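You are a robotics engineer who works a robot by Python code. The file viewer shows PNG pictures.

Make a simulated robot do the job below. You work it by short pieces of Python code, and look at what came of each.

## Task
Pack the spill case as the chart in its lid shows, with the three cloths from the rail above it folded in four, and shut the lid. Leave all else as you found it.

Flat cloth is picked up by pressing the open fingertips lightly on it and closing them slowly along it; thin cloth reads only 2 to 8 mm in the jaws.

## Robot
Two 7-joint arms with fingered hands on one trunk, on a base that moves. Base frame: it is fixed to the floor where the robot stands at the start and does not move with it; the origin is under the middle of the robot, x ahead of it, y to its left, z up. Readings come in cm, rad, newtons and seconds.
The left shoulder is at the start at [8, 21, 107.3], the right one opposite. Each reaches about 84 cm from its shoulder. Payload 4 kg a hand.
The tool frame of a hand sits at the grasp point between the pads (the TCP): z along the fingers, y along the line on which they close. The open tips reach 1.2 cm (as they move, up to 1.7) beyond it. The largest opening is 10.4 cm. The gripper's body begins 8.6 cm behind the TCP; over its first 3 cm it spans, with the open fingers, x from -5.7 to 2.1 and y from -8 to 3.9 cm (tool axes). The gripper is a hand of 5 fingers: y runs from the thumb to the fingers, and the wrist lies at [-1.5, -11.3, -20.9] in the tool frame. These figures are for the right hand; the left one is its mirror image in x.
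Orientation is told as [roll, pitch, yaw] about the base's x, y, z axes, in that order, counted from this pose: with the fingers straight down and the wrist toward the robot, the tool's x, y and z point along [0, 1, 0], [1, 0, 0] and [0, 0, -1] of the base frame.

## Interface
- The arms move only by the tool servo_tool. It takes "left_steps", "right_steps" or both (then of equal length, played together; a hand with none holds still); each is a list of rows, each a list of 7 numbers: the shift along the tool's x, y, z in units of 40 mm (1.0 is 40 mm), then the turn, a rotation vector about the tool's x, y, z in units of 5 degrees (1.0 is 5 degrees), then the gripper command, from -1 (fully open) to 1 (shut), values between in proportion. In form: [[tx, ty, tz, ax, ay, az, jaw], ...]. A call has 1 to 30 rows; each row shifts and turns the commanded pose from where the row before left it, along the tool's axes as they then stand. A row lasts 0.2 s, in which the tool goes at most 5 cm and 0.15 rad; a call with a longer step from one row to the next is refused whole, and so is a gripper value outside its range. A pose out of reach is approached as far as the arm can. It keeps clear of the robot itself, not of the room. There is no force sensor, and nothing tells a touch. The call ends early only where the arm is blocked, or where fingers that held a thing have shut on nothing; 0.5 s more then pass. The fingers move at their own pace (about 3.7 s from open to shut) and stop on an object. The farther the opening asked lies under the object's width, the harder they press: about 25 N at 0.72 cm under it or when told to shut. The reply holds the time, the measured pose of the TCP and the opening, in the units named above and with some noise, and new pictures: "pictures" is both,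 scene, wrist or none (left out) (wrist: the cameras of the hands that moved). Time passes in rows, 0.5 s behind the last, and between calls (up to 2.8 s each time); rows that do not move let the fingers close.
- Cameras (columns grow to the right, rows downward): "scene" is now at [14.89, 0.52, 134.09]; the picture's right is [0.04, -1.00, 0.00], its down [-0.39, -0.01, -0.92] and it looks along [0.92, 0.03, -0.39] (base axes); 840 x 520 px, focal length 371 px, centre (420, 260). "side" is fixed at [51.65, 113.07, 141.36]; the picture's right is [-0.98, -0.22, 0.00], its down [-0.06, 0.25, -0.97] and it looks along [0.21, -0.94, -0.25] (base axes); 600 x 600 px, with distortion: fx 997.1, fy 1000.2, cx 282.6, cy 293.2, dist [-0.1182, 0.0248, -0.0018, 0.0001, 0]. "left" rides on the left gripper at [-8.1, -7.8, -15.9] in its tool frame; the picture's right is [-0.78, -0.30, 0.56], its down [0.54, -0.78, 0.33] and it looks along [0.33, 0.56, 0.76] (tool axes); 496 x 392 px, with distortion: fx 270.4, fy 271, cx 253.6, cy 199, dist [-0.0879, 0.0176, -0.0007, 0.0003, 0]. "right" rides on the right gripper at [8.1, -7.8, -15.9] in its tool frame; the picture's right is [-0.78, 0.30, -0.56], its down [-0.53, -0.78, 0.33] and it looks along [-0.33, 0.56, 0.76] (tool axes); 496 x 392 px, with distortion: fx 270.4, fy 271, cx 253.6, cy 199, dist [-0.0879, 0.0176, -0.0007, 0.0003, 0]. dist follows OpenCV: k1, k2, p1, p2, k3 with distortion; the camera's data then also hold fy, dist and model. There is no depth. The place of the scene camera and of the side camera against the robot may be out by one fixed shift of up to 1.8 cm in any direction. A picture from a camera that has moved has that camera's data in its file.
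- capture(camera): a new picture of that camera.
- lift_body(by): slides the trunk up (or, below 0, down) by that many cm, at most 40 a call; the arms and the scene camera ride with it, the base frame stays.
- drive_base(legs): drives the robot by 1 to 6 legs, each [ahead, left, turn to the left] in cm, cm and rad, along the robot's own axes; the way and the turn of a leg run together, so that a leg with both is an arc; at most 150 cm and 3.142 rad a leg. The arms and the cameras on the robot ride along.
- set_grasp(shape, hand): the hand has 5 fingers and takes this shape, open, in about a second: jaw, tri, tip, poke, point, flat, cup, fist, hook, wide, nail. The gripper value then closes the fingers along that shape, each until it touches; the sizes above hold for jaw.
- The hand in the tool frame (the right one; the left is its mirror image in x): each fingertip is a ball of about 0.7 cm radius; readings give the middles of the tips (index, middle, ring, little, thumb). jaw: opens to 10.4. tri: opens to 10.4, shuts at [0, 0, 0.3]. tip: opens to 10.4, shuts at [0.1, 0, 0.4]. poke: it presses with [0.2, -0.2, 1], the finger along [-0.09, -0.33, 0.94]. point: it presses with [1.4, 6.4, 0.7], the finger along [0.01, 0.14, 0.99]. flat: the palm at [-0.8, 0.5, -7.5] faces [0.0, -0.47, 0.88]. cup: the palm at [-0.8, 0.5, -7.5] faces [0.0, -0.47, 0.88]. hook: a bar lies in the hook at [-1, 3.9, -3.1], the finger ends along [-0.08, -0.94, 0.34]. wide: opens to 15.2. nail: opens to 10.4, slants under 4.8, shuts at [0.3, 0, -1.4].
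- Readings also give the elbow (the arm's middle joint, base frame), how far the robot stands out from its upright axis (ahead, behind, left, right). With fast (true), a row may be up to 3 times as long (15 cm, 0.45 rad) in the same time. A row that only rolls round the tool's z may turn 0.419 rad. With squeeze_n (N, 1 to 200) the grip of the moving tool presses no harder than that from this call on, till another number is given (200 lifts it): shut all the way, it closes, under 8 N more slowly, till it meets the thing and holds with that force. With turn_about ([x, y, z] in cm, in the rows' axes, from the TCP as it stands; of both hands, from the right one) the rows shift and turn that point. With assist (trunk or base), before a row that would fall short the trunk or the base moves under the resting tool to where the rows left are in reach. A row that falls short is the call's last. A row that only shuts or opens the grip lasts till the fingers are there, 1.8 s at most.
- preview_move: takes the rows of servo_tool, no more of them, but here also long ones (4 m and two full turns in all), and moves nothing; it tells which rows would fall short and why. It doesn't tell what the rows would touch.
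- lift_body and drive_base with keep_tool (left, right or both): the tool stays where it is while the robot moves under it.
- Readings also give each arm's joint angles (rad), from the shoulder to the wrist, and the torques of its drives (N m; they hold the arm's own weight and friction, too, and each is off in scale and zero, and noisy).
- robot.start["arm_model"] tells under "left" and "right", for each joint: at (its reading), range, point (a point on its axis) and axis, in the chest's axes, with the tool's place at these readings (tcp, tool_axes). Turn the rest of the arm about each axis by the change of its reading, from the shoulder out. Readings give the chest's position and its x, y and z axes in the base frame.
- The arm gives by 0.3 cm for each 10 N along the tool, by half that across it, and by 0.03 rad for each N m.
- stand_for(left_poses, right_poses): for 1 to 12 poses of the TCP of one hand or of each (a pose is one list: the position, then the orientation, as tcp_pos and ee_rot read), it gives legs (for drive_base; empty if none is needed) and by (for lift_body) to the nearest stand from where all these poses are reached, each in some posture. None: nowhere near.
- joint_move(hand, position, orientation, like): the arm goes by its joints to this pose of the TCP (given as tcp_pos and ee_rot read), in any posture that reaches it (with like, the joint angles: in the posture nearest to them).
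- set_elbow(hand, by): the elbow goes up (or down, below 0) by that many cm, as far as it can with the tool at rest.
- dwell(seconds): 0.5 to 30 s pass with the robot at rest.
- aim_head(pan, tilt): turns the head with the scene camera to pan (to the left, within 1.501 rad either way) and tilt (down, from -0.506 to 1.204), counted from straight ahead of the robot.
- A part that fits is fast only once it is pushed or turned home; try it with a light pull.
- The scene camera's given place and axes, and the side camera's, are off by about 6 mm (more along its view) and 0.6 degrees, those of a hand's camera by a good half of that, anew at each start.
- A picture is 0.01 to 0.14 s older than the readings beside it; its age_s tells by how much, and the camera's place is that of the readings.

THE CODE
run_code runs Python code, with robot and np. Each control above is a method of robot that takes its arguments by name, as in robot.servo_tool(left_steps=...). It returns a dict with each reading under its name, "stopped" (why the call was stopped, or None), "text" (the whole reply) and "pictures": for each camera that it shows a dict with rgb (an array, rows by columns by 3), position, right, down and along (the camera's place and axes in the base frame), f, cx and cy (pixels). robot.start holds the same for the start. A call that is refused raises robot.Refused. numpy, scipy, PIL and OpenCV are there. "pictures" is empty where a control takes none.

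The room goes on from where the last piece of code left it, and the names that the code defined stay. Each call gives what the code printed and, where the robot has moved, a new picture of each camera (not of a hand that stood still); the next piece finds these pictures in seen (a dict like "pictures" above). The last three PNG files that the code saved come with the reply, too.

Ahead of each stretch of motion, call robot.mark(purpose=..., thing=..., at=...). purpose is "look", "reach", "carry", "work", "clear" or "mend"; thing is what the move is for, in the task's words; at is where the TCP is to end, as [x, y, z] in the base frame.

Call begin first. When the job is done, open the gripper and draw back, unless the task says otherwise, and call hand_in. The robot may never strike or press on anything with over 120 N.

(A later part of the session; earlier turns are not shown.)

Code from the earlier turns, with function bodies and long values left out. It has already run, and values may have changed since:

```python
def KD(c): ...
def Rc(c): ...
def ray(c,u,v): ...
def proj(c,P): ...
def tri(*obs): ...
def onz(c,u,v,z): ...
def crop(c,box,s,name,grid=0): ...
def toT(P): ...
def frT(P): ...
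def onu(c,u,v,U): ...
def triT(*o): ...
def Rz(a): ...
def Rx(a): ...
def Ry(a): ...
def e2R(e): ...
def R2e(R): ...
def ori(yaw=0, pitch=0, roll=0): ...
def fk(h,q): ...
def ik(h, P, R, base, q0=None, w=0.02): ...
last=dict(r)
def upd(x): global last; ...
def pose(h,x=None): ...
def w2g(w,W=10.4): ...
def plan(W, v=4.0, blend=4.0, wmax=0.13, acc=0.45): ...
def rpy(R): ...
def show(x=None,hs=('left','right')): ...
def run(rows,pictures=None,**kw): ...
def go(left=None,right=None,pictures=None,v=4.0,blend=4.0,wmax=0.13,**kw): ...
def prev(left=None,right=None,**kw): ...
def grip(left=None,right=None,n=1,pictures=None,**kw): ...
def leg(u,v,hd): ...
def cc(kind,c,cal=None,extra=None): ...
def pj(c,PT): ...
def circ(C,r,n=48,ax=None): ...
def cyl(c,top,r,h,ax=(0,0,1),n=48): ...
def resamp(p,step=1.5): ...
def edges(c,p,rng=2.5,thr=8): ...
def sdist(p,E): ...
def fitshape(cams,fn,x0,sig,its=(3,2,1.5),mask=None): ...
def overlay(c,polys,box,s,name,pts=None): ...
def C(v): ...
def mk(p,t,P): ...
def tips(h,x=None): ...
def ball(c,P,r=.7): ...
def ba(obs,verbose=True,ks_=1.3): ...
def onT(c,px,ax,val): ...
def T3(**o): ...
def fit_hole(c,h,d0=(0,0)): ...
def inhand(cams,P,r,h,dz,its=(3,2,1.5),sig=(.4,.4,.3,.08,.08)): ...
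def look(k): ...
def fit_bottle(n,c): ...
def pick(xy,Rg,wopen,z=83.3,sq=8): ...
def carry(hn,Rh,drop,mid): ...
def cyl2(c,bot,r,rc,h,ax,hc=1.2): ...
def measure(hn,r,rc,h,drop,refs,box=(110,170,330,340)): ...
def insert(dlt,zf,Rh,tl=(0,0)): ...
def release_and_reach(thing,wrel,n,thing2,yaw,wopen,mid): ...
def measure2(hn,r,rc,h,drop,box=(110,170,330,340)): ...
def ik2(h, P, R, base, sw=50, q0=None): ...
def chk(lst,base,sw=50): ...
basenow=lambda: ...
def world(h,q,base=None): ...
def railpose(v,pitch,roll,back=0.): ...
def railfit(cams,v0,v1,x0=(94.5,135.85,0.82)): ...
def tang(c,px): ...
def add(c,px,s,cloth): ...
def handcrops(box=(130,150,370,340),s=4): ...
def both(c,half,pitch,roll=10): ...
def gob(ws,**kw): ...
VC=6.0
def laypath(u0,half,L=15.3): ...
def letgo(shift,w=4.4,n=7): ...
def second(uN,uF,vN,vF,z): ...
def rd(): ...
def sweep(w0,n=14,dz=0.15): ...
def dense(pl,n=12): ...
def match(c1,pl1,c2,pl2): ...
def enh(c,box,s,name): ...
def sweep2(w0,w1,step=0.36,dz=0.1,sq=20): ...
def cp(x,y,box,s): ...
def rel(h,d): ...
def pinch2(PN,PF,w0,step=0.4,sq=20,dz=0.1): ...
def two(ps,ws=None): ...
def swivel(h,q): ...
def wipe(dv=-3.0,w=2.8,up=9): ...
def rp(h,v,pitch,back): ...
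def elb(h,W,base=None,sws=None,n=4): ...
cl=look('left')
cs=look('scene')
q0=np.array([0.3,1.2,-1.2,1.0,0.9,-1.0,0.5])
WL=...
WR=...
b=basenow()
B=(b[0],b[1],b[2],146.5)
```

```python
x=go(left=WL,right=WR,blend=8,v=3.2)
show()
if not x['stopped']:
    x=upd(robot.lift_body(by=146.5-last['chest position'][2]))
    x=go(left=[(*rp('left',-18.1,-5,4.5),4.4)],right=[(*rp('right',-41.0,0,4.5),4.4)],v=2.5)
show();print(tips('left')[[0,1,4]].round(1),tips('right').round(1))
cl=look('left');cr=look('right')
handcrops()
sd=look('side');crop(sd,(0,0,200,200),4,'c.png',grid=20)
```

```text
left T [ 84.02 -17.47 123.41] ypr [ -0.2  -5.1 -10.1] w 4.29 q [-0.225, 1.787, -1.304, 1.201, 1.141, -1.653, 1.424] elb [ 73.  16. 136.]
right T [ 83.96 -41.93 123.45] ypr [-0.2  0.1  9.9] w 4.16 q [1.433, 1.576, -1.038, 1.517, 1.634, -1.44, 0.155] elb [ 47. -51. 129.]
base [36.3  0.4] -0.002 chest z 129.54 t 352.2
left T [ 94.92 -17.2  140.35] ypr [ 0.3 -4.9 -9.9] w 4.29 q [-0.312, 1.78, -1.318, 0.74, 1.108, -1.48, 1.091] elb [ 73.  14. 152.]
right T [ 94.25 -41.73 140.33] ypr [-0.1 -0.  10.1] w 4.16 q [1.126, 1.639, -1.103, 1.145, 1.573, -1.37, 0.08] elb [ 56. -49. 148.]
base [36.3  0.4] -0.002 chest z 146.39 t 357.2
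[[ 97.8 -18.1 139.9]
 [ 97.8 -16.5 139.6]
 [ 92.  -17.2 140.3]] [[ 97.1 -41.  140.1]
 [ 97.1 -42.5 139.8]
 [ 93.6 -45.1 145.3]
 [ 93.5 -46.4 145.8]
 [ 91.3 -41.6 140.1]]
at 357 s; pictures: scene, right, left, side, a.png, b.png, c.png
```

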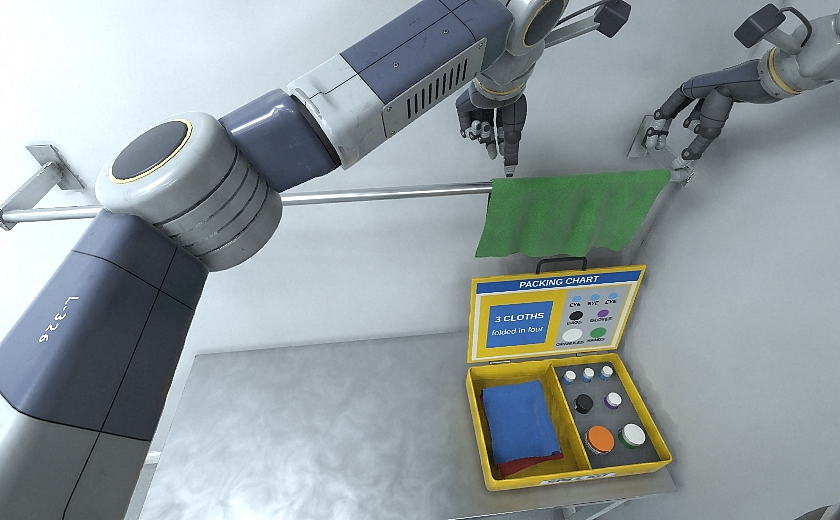

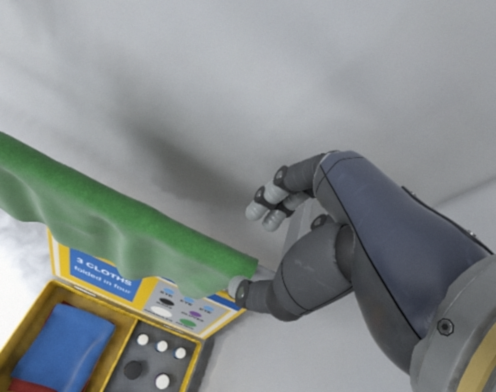

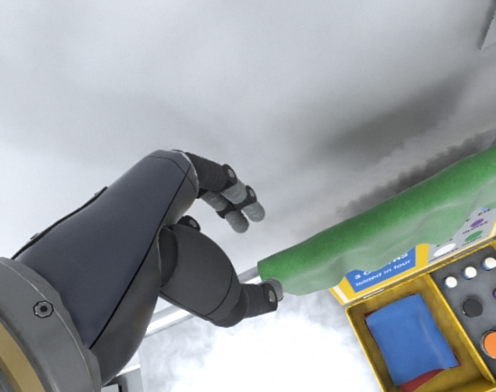

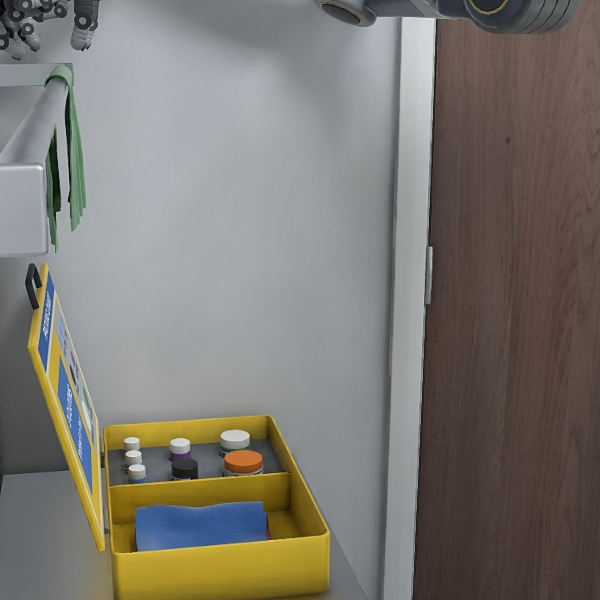

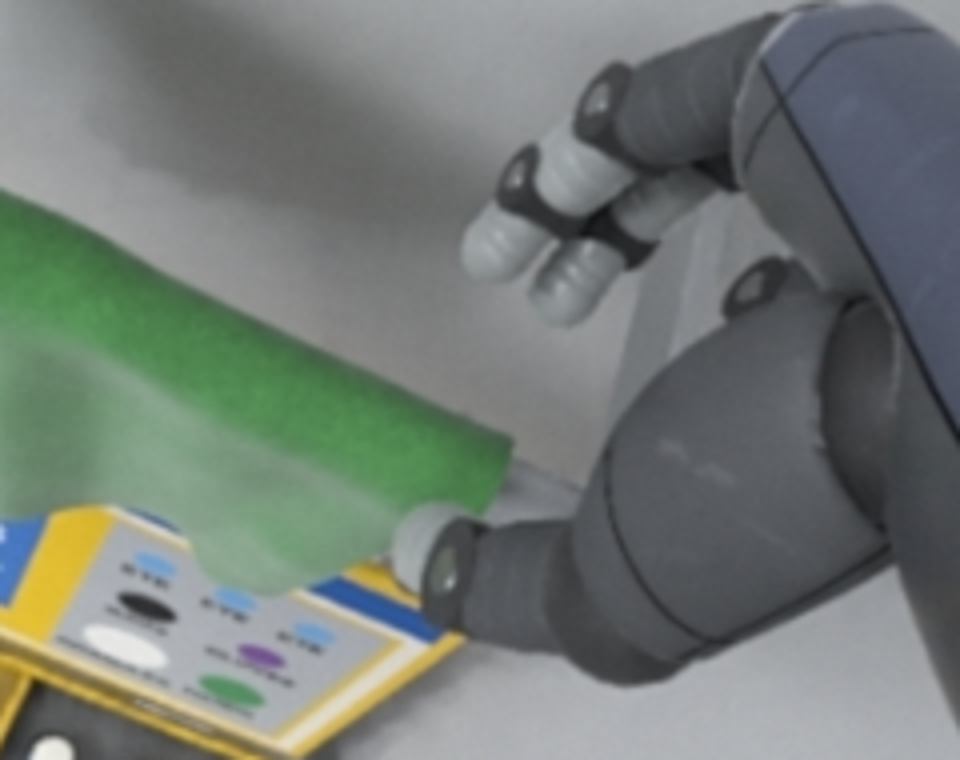

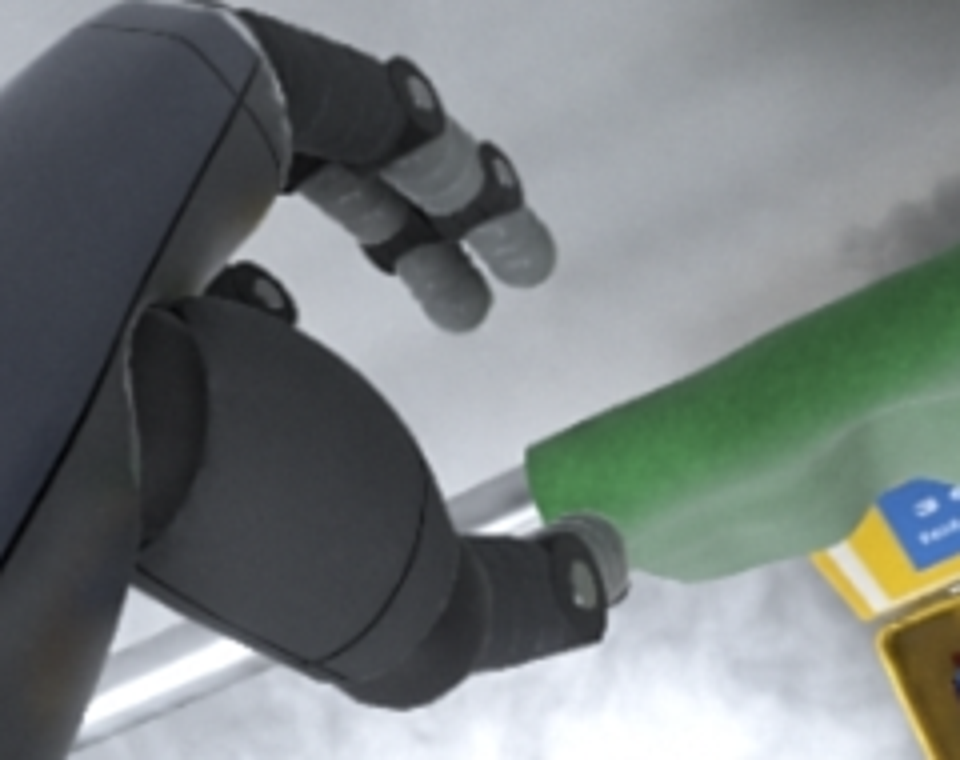

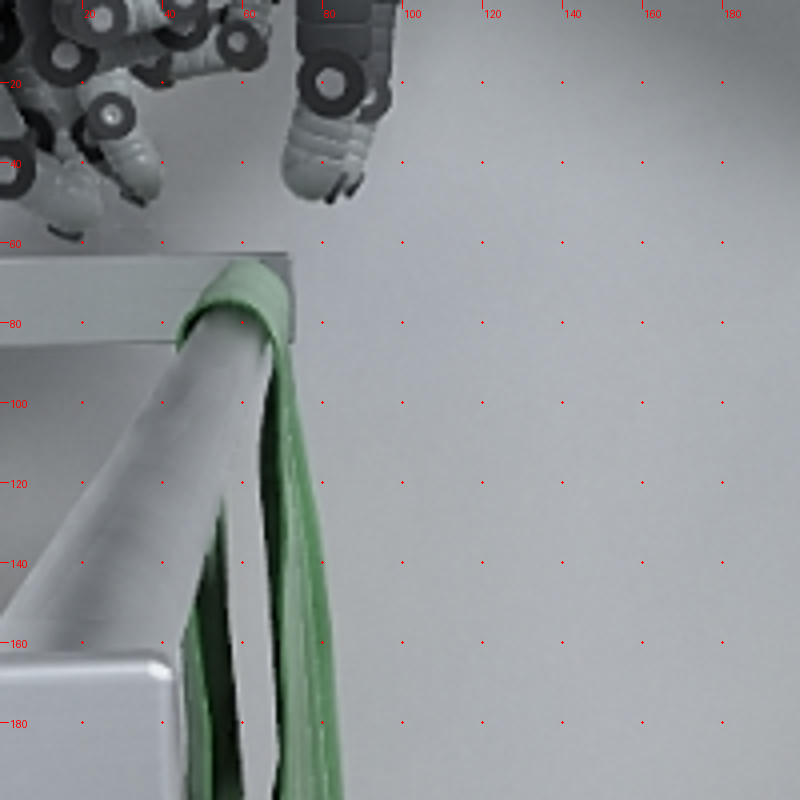

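```python
eR=onT(cr,(255,268.7),2,136.9);eL=onT(cl,(259,272.5),2,136.9);print(eR.round(1),eL.round(1))
assert abs(eR[1]+43.5)<0.9 and abs(eL[1]+15.6)<0.9 and abs(eR[0]-94.25)<0.7 and abs(eL[0]-94.5)<0.7
mk('reach','green cloth',[94.5,-18.1,135.9])
x=go(left=[(*rp('left',eL[1]-2.5,-5,0),4.4)],right=[(*rp('right',eR[1]+2.5,0,0),4.4)],v=1.5)
assert not x['stopped']
mk('work','green cloth',[94.7,-17.6,138.8])
x=grip(left=0,right=0,squeeze_n=8);show()
print(x['left_fingertips'],x['right_fingertips'])
rows=[[0,0,-0.3/4,0,0,0,1]]*10
x=run({'left':rows,'right':rows});show()
handcrops()
sd=look('side');crop(sd,(0,0,200,300),3,'c.png',grid=20)
```

```text
[ 94.3 -43.3 136.9] [ 94.3 -15.7 136.9]
left T [ 94.54 -18.25 135.97] ypr [-0.2 -4.9 -9.9] w 0.93 q [-0.304, 1.709, -1.365, 0.801, 1.089, -1.421, 1.157] elb [ 73.  14. 150.]
right T [ 94.38 -40.77 135.94] ypr [ 0.2 -0.  10.2] w 0.86 q [1.15, 1.553, -1.155, 1.232, 1.529, -1.295, 0.105] elb [ 55. -49. 145.]
base [36.3  0.4] -0.002 chest z 146.4 t 361.5
[[-0.93, 1.09, 0.47], [0.8, 1.15, 0.51], [2.45, -0.72, -6.01], [3.53, -0.89, -6.54], [0.03, -1.9, 0.33]] [[0.93, 1.23, 0.55], [-0.89, 1.24, 0.51], [-2.33, -0.71, -6.37], [-3.57, -0.7, -6.89], [0.0, -1.79, 0.42]]
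left T [ 94.65 -17.79 139.01] ypr [-0.3 -4.9 -9.9] w 0.16 q [-0.316, 1.758, -1.332, 0.754, 1.103, -1.459, 1.105] elb [ 73.  14. 152.]
right T [ 94.25 -41.29 138.89] ypr [ 0.4 -0.1 10.2] w 0.32 q [1.129, 1.606, -1.114, 1.173, 1.555, -1.351, 0.084] elb [ 55. -49. 147.]
base [36.3  0.4] -0.002 chest z 146.4 t 364.2
at 366 s; pictures: scene, right, left, side, a.png, b.png, c.png
```

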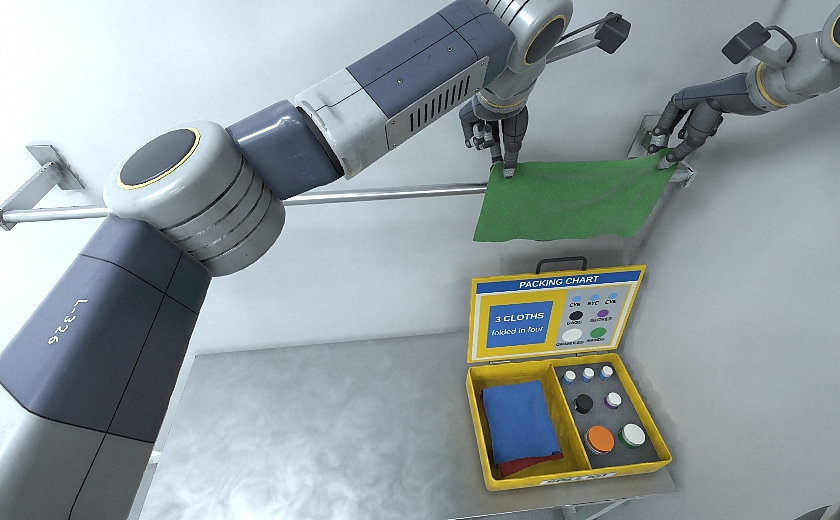

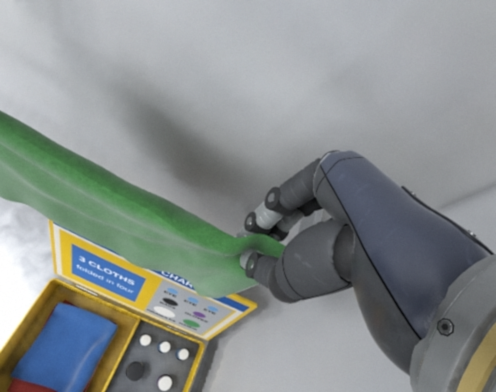

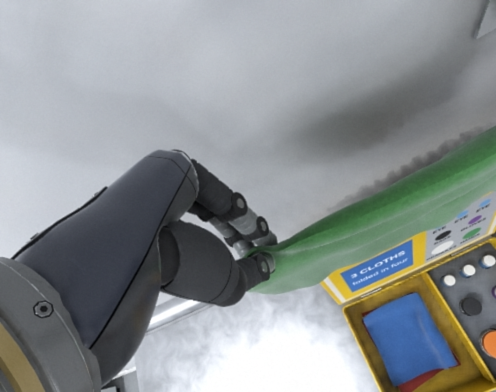

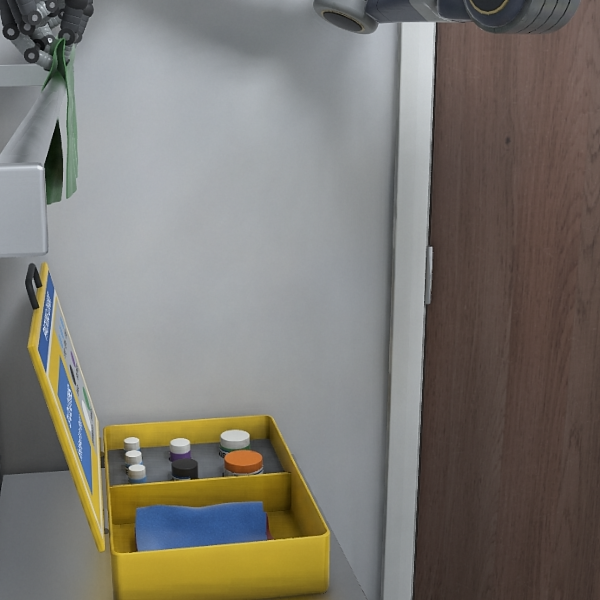

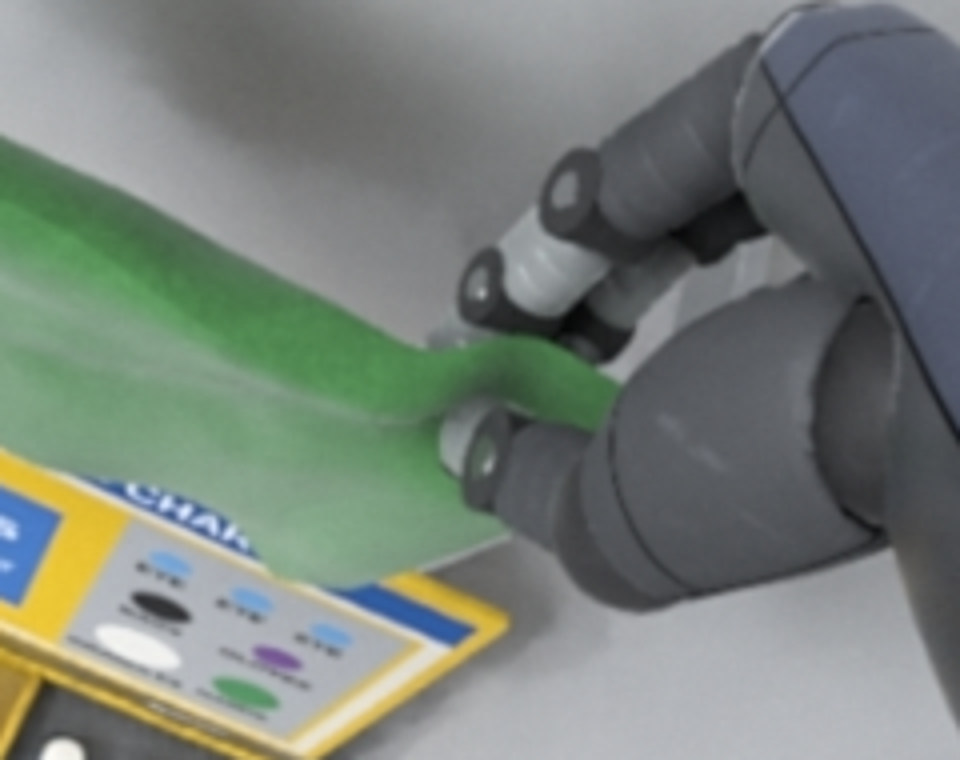

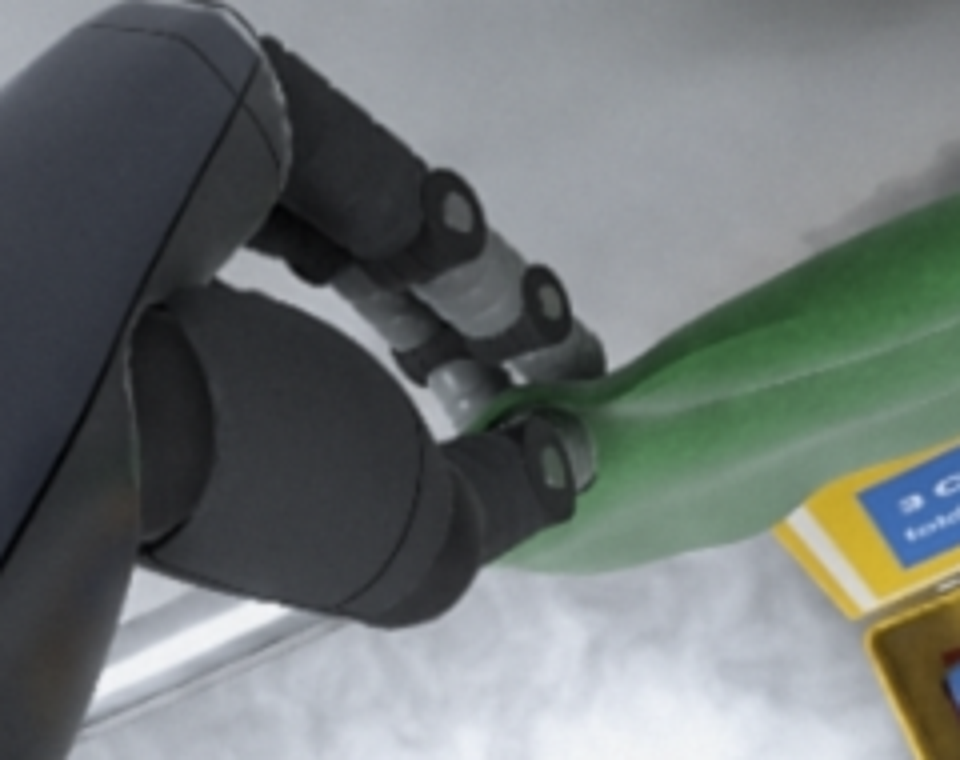

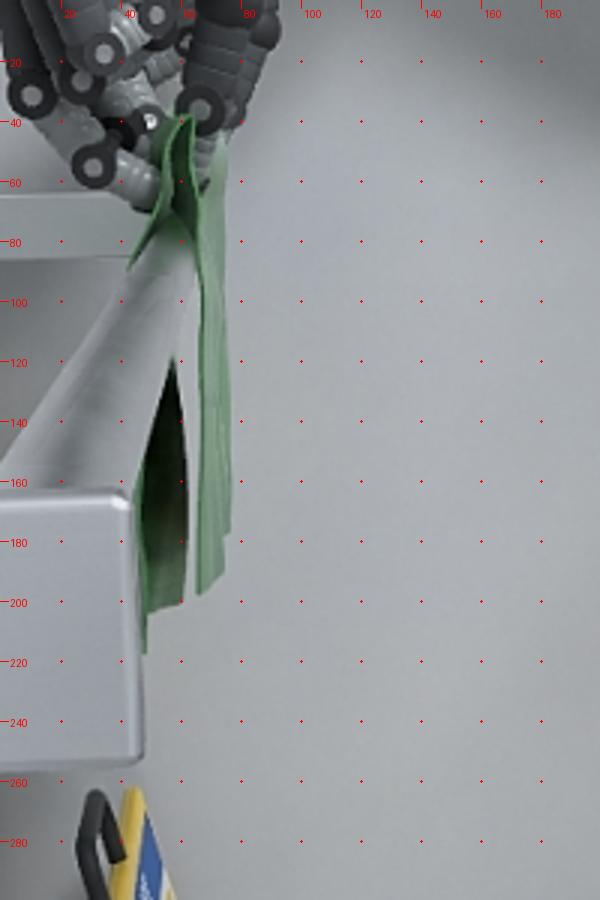

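```python
half=12.0
W=[both([91,-28.8,145],half,5),both([83,-24,148.5],half,12),both([78,-8,146],half,12),both([77,VC,142],half,10)]
elb('right',[w[1] for w in W],n=2)
x=prev(left=[w[0] for w in W],right=[w[1] for w in W],v=[2.0,2.5,3,2.5],blend=5)
if 'every row is in reach' in x['text']:
    mk('carry','green cloth',[77,18,118.5])
    x=gob(W,squeeze_n=15,v=[2.0,2.5,3,2.5],blend=5)
    show()
    if not x['stopped']: x=upd(robot.lift_body(by=123-last['chest position'][2]))
show()
cs=look('scene');crop(cs,(130,100,560,420),2,'a.png',grid=20)
sd=look('side');crop(sd,(200,180,480,600),3,'c.png',grid=20)
```

```text
right sw 69 elbow v ['-49.0', '-49.5', '-50.3', '-50.7', '-50.6', '-49.1', '-43.9', '-36.0']
right sw 90 elbow v ['-48.8', '-48.9', '-49.3', '-48.9', '-49.2', '-49.4', '-46.7', '-40.2']
20 rows: every row is in reach
left fingertips at the last pose, as now bent (base frame): [[63.9, 46.4, 141.7], [63.3, 48.1, 141.4], [60.6, 49.9, 147.7], [59.9, 51.0, 148.0], [62.5, 46.7, 141.6]]
right fingertips at the last pose, as now bent (base frame): [[73.0, 26.2, 141.8], [73.9, 24.7, 141.6], [73.1, 21.3, 147.9], [73.3, 20.1, 148.0], [72.3, 24.9, 141.6]]
left T [ 76.94  18.29 141.93] ypr [ -0.   10.3 -10.2] w 0.0 q [1.115, 1.571, -0.827, 2.253, 1.363, -1.632, 1.1] elb [ 56.  49. 145.]
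right T [ 77.07  -5.66 142.01] ypr [-0.5 10.1 10. ] w 0.0 q [0.634, 1.819, -1.026, 2.171, 1.253, -1.707, 1.548] elb [ 67. -40. 153.]
base [36.3  0.4] -0.002 chest z 146.43 t 370.4
left T [ 76.83  18.24 118.58] ypr [  0.1   9.8 -10.2] w 0.0 q [1.114, 1.578, -0.826, 2.246, 1.375, -1.637, 1.1] elb [ 56.  49. 122.]
right T [ 77.04  -5.75 118.63] ypr [-0.5 10.1 10.1] w 0.0 q [0.634, 1.815, -1.023, 2.169, 1.253, -1.707, 1.545] elb [ 67. -40. 129.]
base [36.3  0.4] -0.002 chest z 123.02 t 374.0
at 374 s; pictures: scene, right, left, side, a.png, c.png
```

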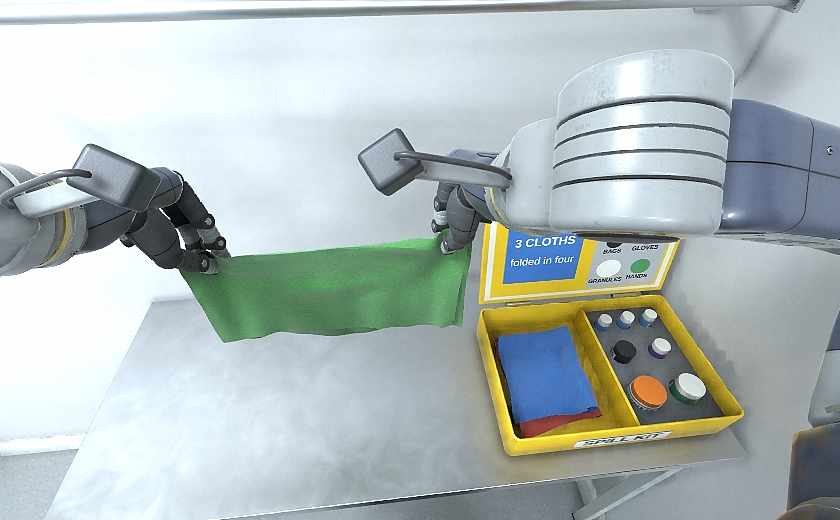

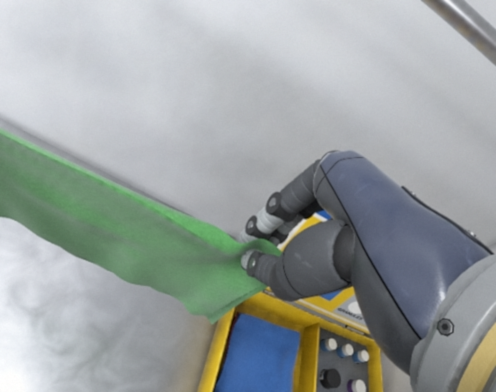

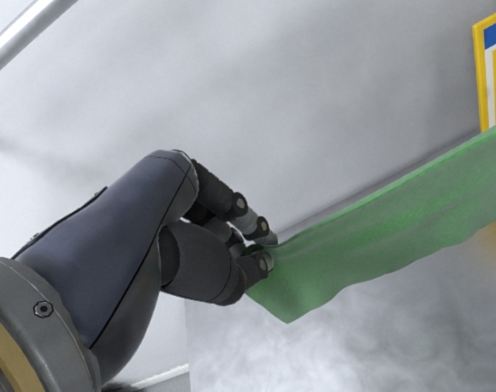

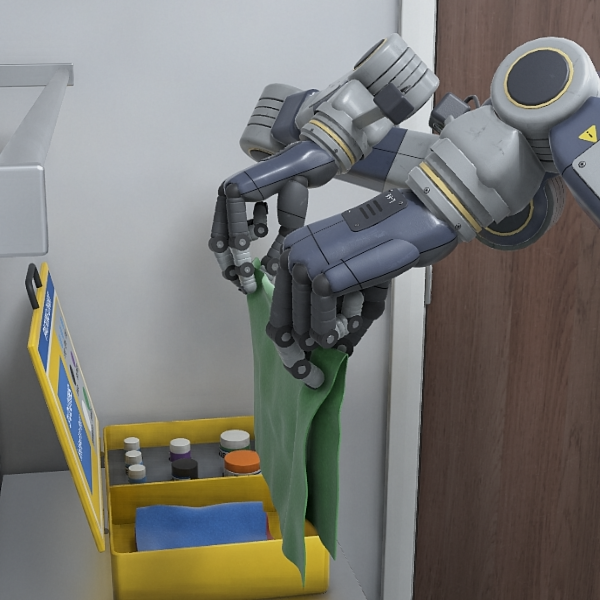

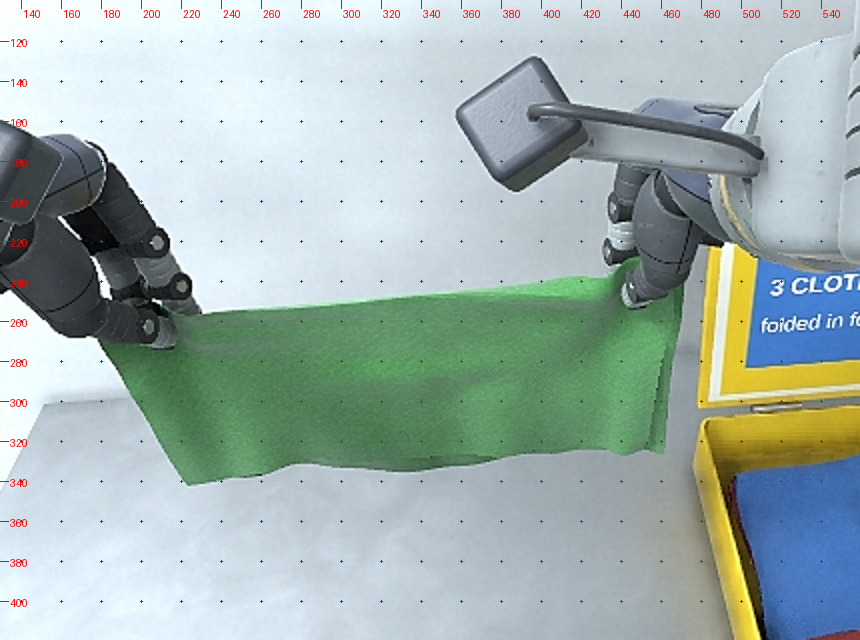

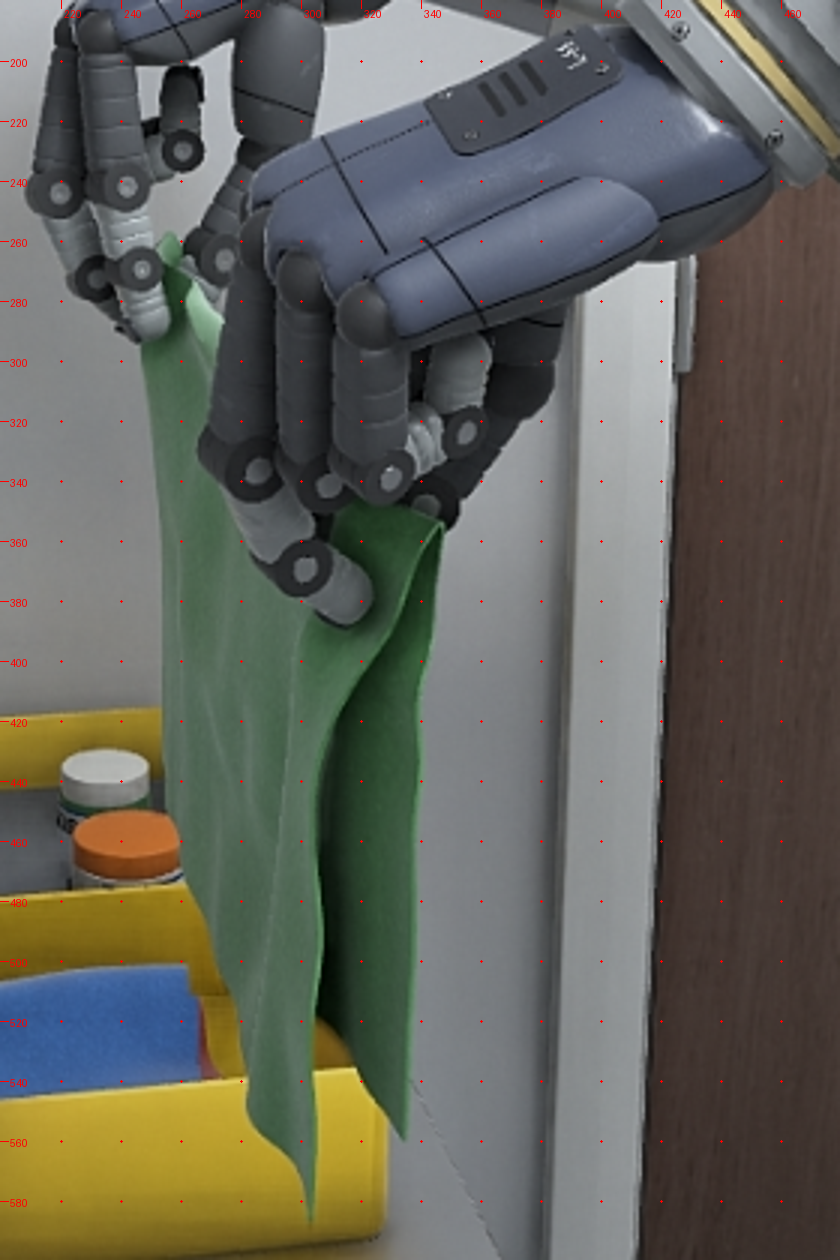

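```python
W=laypath(70.5,12.0);W[0]=both([73.5,VC,106],12.0,0,8);W[1]=both([70.8,VC,96.5],12.0,-5,8)
x=prev(left=[w[0] for w in W],right=[w[1] for w in W],v=[3.5,2.5,1.6,1.6,1.6,1.6,1.3],blend=3)
if 'every row is in reach' in x['text']:
    mk('work','green cloth',[88.8,18,79.9])
    x=gob(W,v=[3.5,2.5,1.6,1.6,1.6,1.6,1.3],blend=3)
show()
cs=look('scene');crop(cs,(250,280,490,470),5,'c.png',grid=10)
handcrops()
```

```text
25 rows: every row is in reach
left fingertips at the last pose, as now bent (base frame): [[75.0, 51.1, 79.6], [73.9, 53.0, 79.4], [74.2, 55.5, 85.9], [73.7, 56.6, 86.2], [73.7, 51.6, 79.9]]
right fingertips at the last pose, as now bent (base frame): [[83.8, 30.4, 79.5], [84.5, 29.0, 79.2], [86.4, 27.0, 85.9], [86.8, 25.8, 86.2], [83.2, 29.2, 79.8]]
left T [88.92 18.04 79.9 ] ypr [  0.2 -14.8  -8. ] w 0.0 q [0.834, 0.997, -1.66, 1.388, 0.852, -1.018, 0.754] elb [ 60.  41. 107.]
right T [88.66 -5.97 79.83] ypr [  0.7 -15.1   8. ] w 0.0 q [0.459, 1.203, -1.873, 1.33, 0.942, -0.911, 1.192] elb [ 69. -35. 113.]
base [36.3  0.4] -0.002 chest z 123.05 t 379.6
at 380 s; pictures: scene, right, left, side, c.png, a.png, b.png
```

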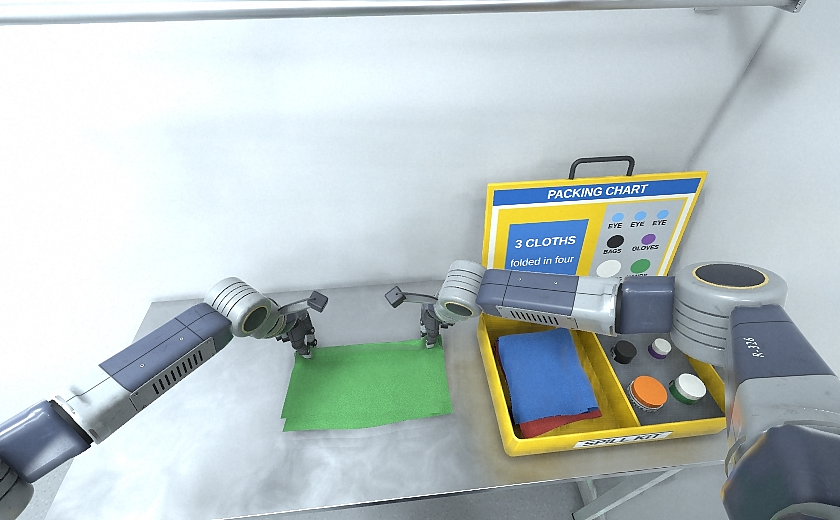

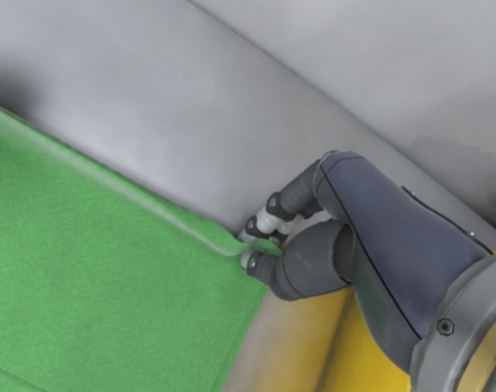

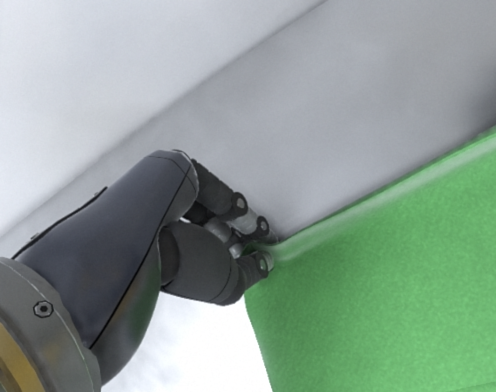

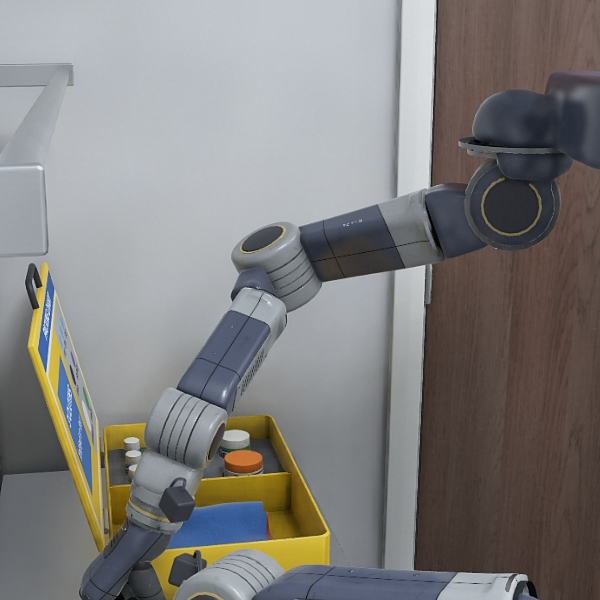

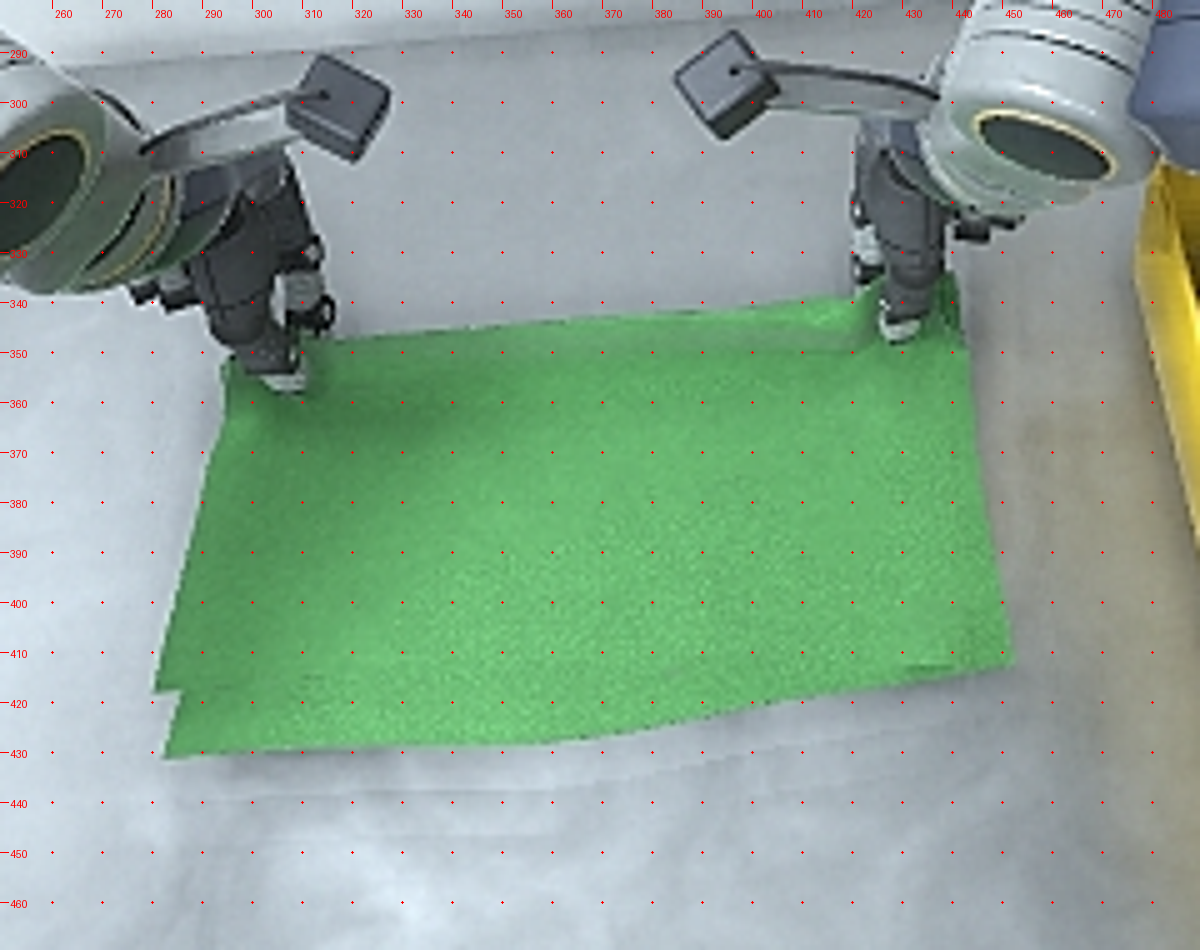

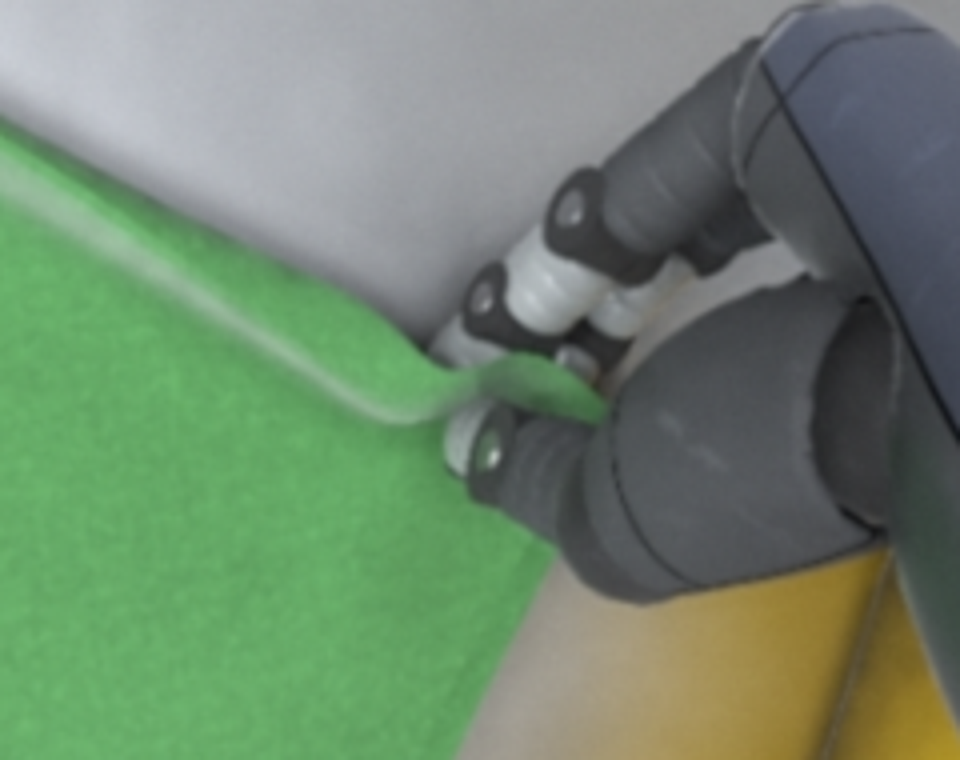

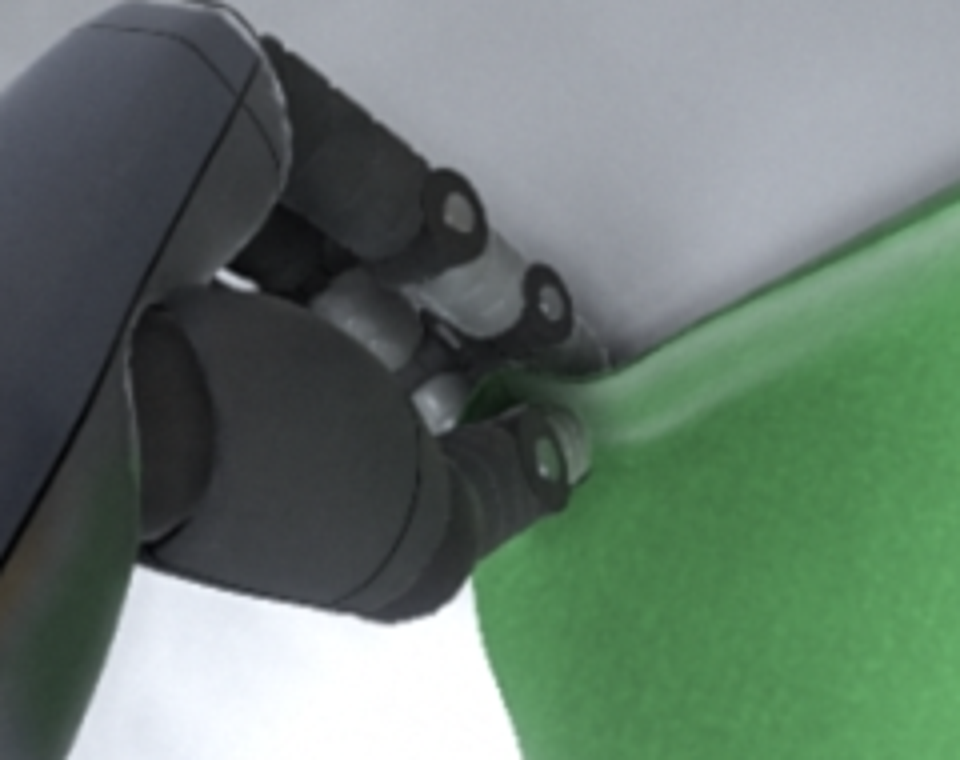

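```python
for p in [(282,431),(280.3,417.5),(285.5,417.5),(294.5,365),(452.5,412),(443,352),(365,427.5),(365,415.5),(370,342.5)]:
    print(p,onT(cs,p,2,78.3).round(1))
mk('clear','green cloth',[90.6,18,80.8])
x=letgo([1.8,0,0.9])
PL,RL=pose('left');PR,RR=pose('right')
WL=[(PL+[0,0,4],RL,4.8),(np.array([83.5,16,87.]),ori(-45),6.0),(np.array([78.5,6.3,84.]),ori(-88),6.6),(np.array([78.3,6.2,81.3]),ori(-90),6.6)]
WR=[(PR+[0,0,4],RR,4.8),(np.array([90,-2,86.]),ori(45),6.0),(np.array([89.3,5.9,84.]),ori(86),6.6),(np.array([89.2,6.1,81.3]),ori(88),6.6)]
x=prev(left=WL,right=WR,blend=3,v=3)
if 'every row is in reach' in x['text']:
    mk('reach','green cloth',[78.3,6.2,81.3])
    x=go(left=WL,right=WR,blend=3,v=3)
show()
cl=look('left');crop(cl,(130,100,430,392),3,'b.png')
cs=look('scene');crop(cs,(270,320,470,450),6,'c.png',grid=10)
cr=look('right');crop(cr,(0,130,340,392),3,'a.png')
```

```text
(282, 431) [74.5 21.4 78.3]
(280.3, 417.5) [76.9 22.1 78.3]
(285.5, 417.5) [76.8 21.1 78.3]
(294.5, 365) [87.  20.9 78.3]
(452.5, 412) [74.7 -8.6 78.3]
(443, 352) [86.8 -8.6 78.3]
(365, 427.5) [73.6  7.1 78.3]
(365, 415.5) [75.7  7.1 78.3]
(370, 342.5) [90.6  6.  78.3]
16 rows: every row is in reach
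left fingertips at the last pose, as now bent (base frame): [[69.7, 33.9, 80.8], [71.2, 34.5, 80.8], [71.4, 38.5, 86.7], [72.3, 39.0, 87.4], [68.2, 39.5, 80.9]]
right fingertips at the last pose, as now bent (base frame): [[77.5, 43.5, 80.9], [79.2, 44.2, 80.9], [82.0, 41.4, 86.8], [83.1, 41.8, 87.5], [80.5, 38.4, 81.0]]
left T [78.25  6.24 81.18] ypr [-90.1  -0.1  -0.1] w 6.53 q [0.775, 1.051, -1.813, 1.511, 1.578, -0.885, -0.953] elb [ 62.  41. 108.]
right T [89.22  6.08 81.2 ] ypr [87.8 -0.3  0.1] w 6.46 q [0.157, 1.148, -1.625, 0.888, 1.833, -0.852, -1.035] elb [ 71. -27. 111.]
base [36.3  0.4] -0.002 chest z 122.9 t 386.1
at 386 s; pictures: scene, right, left, side, b.png, c.png, a.png
```

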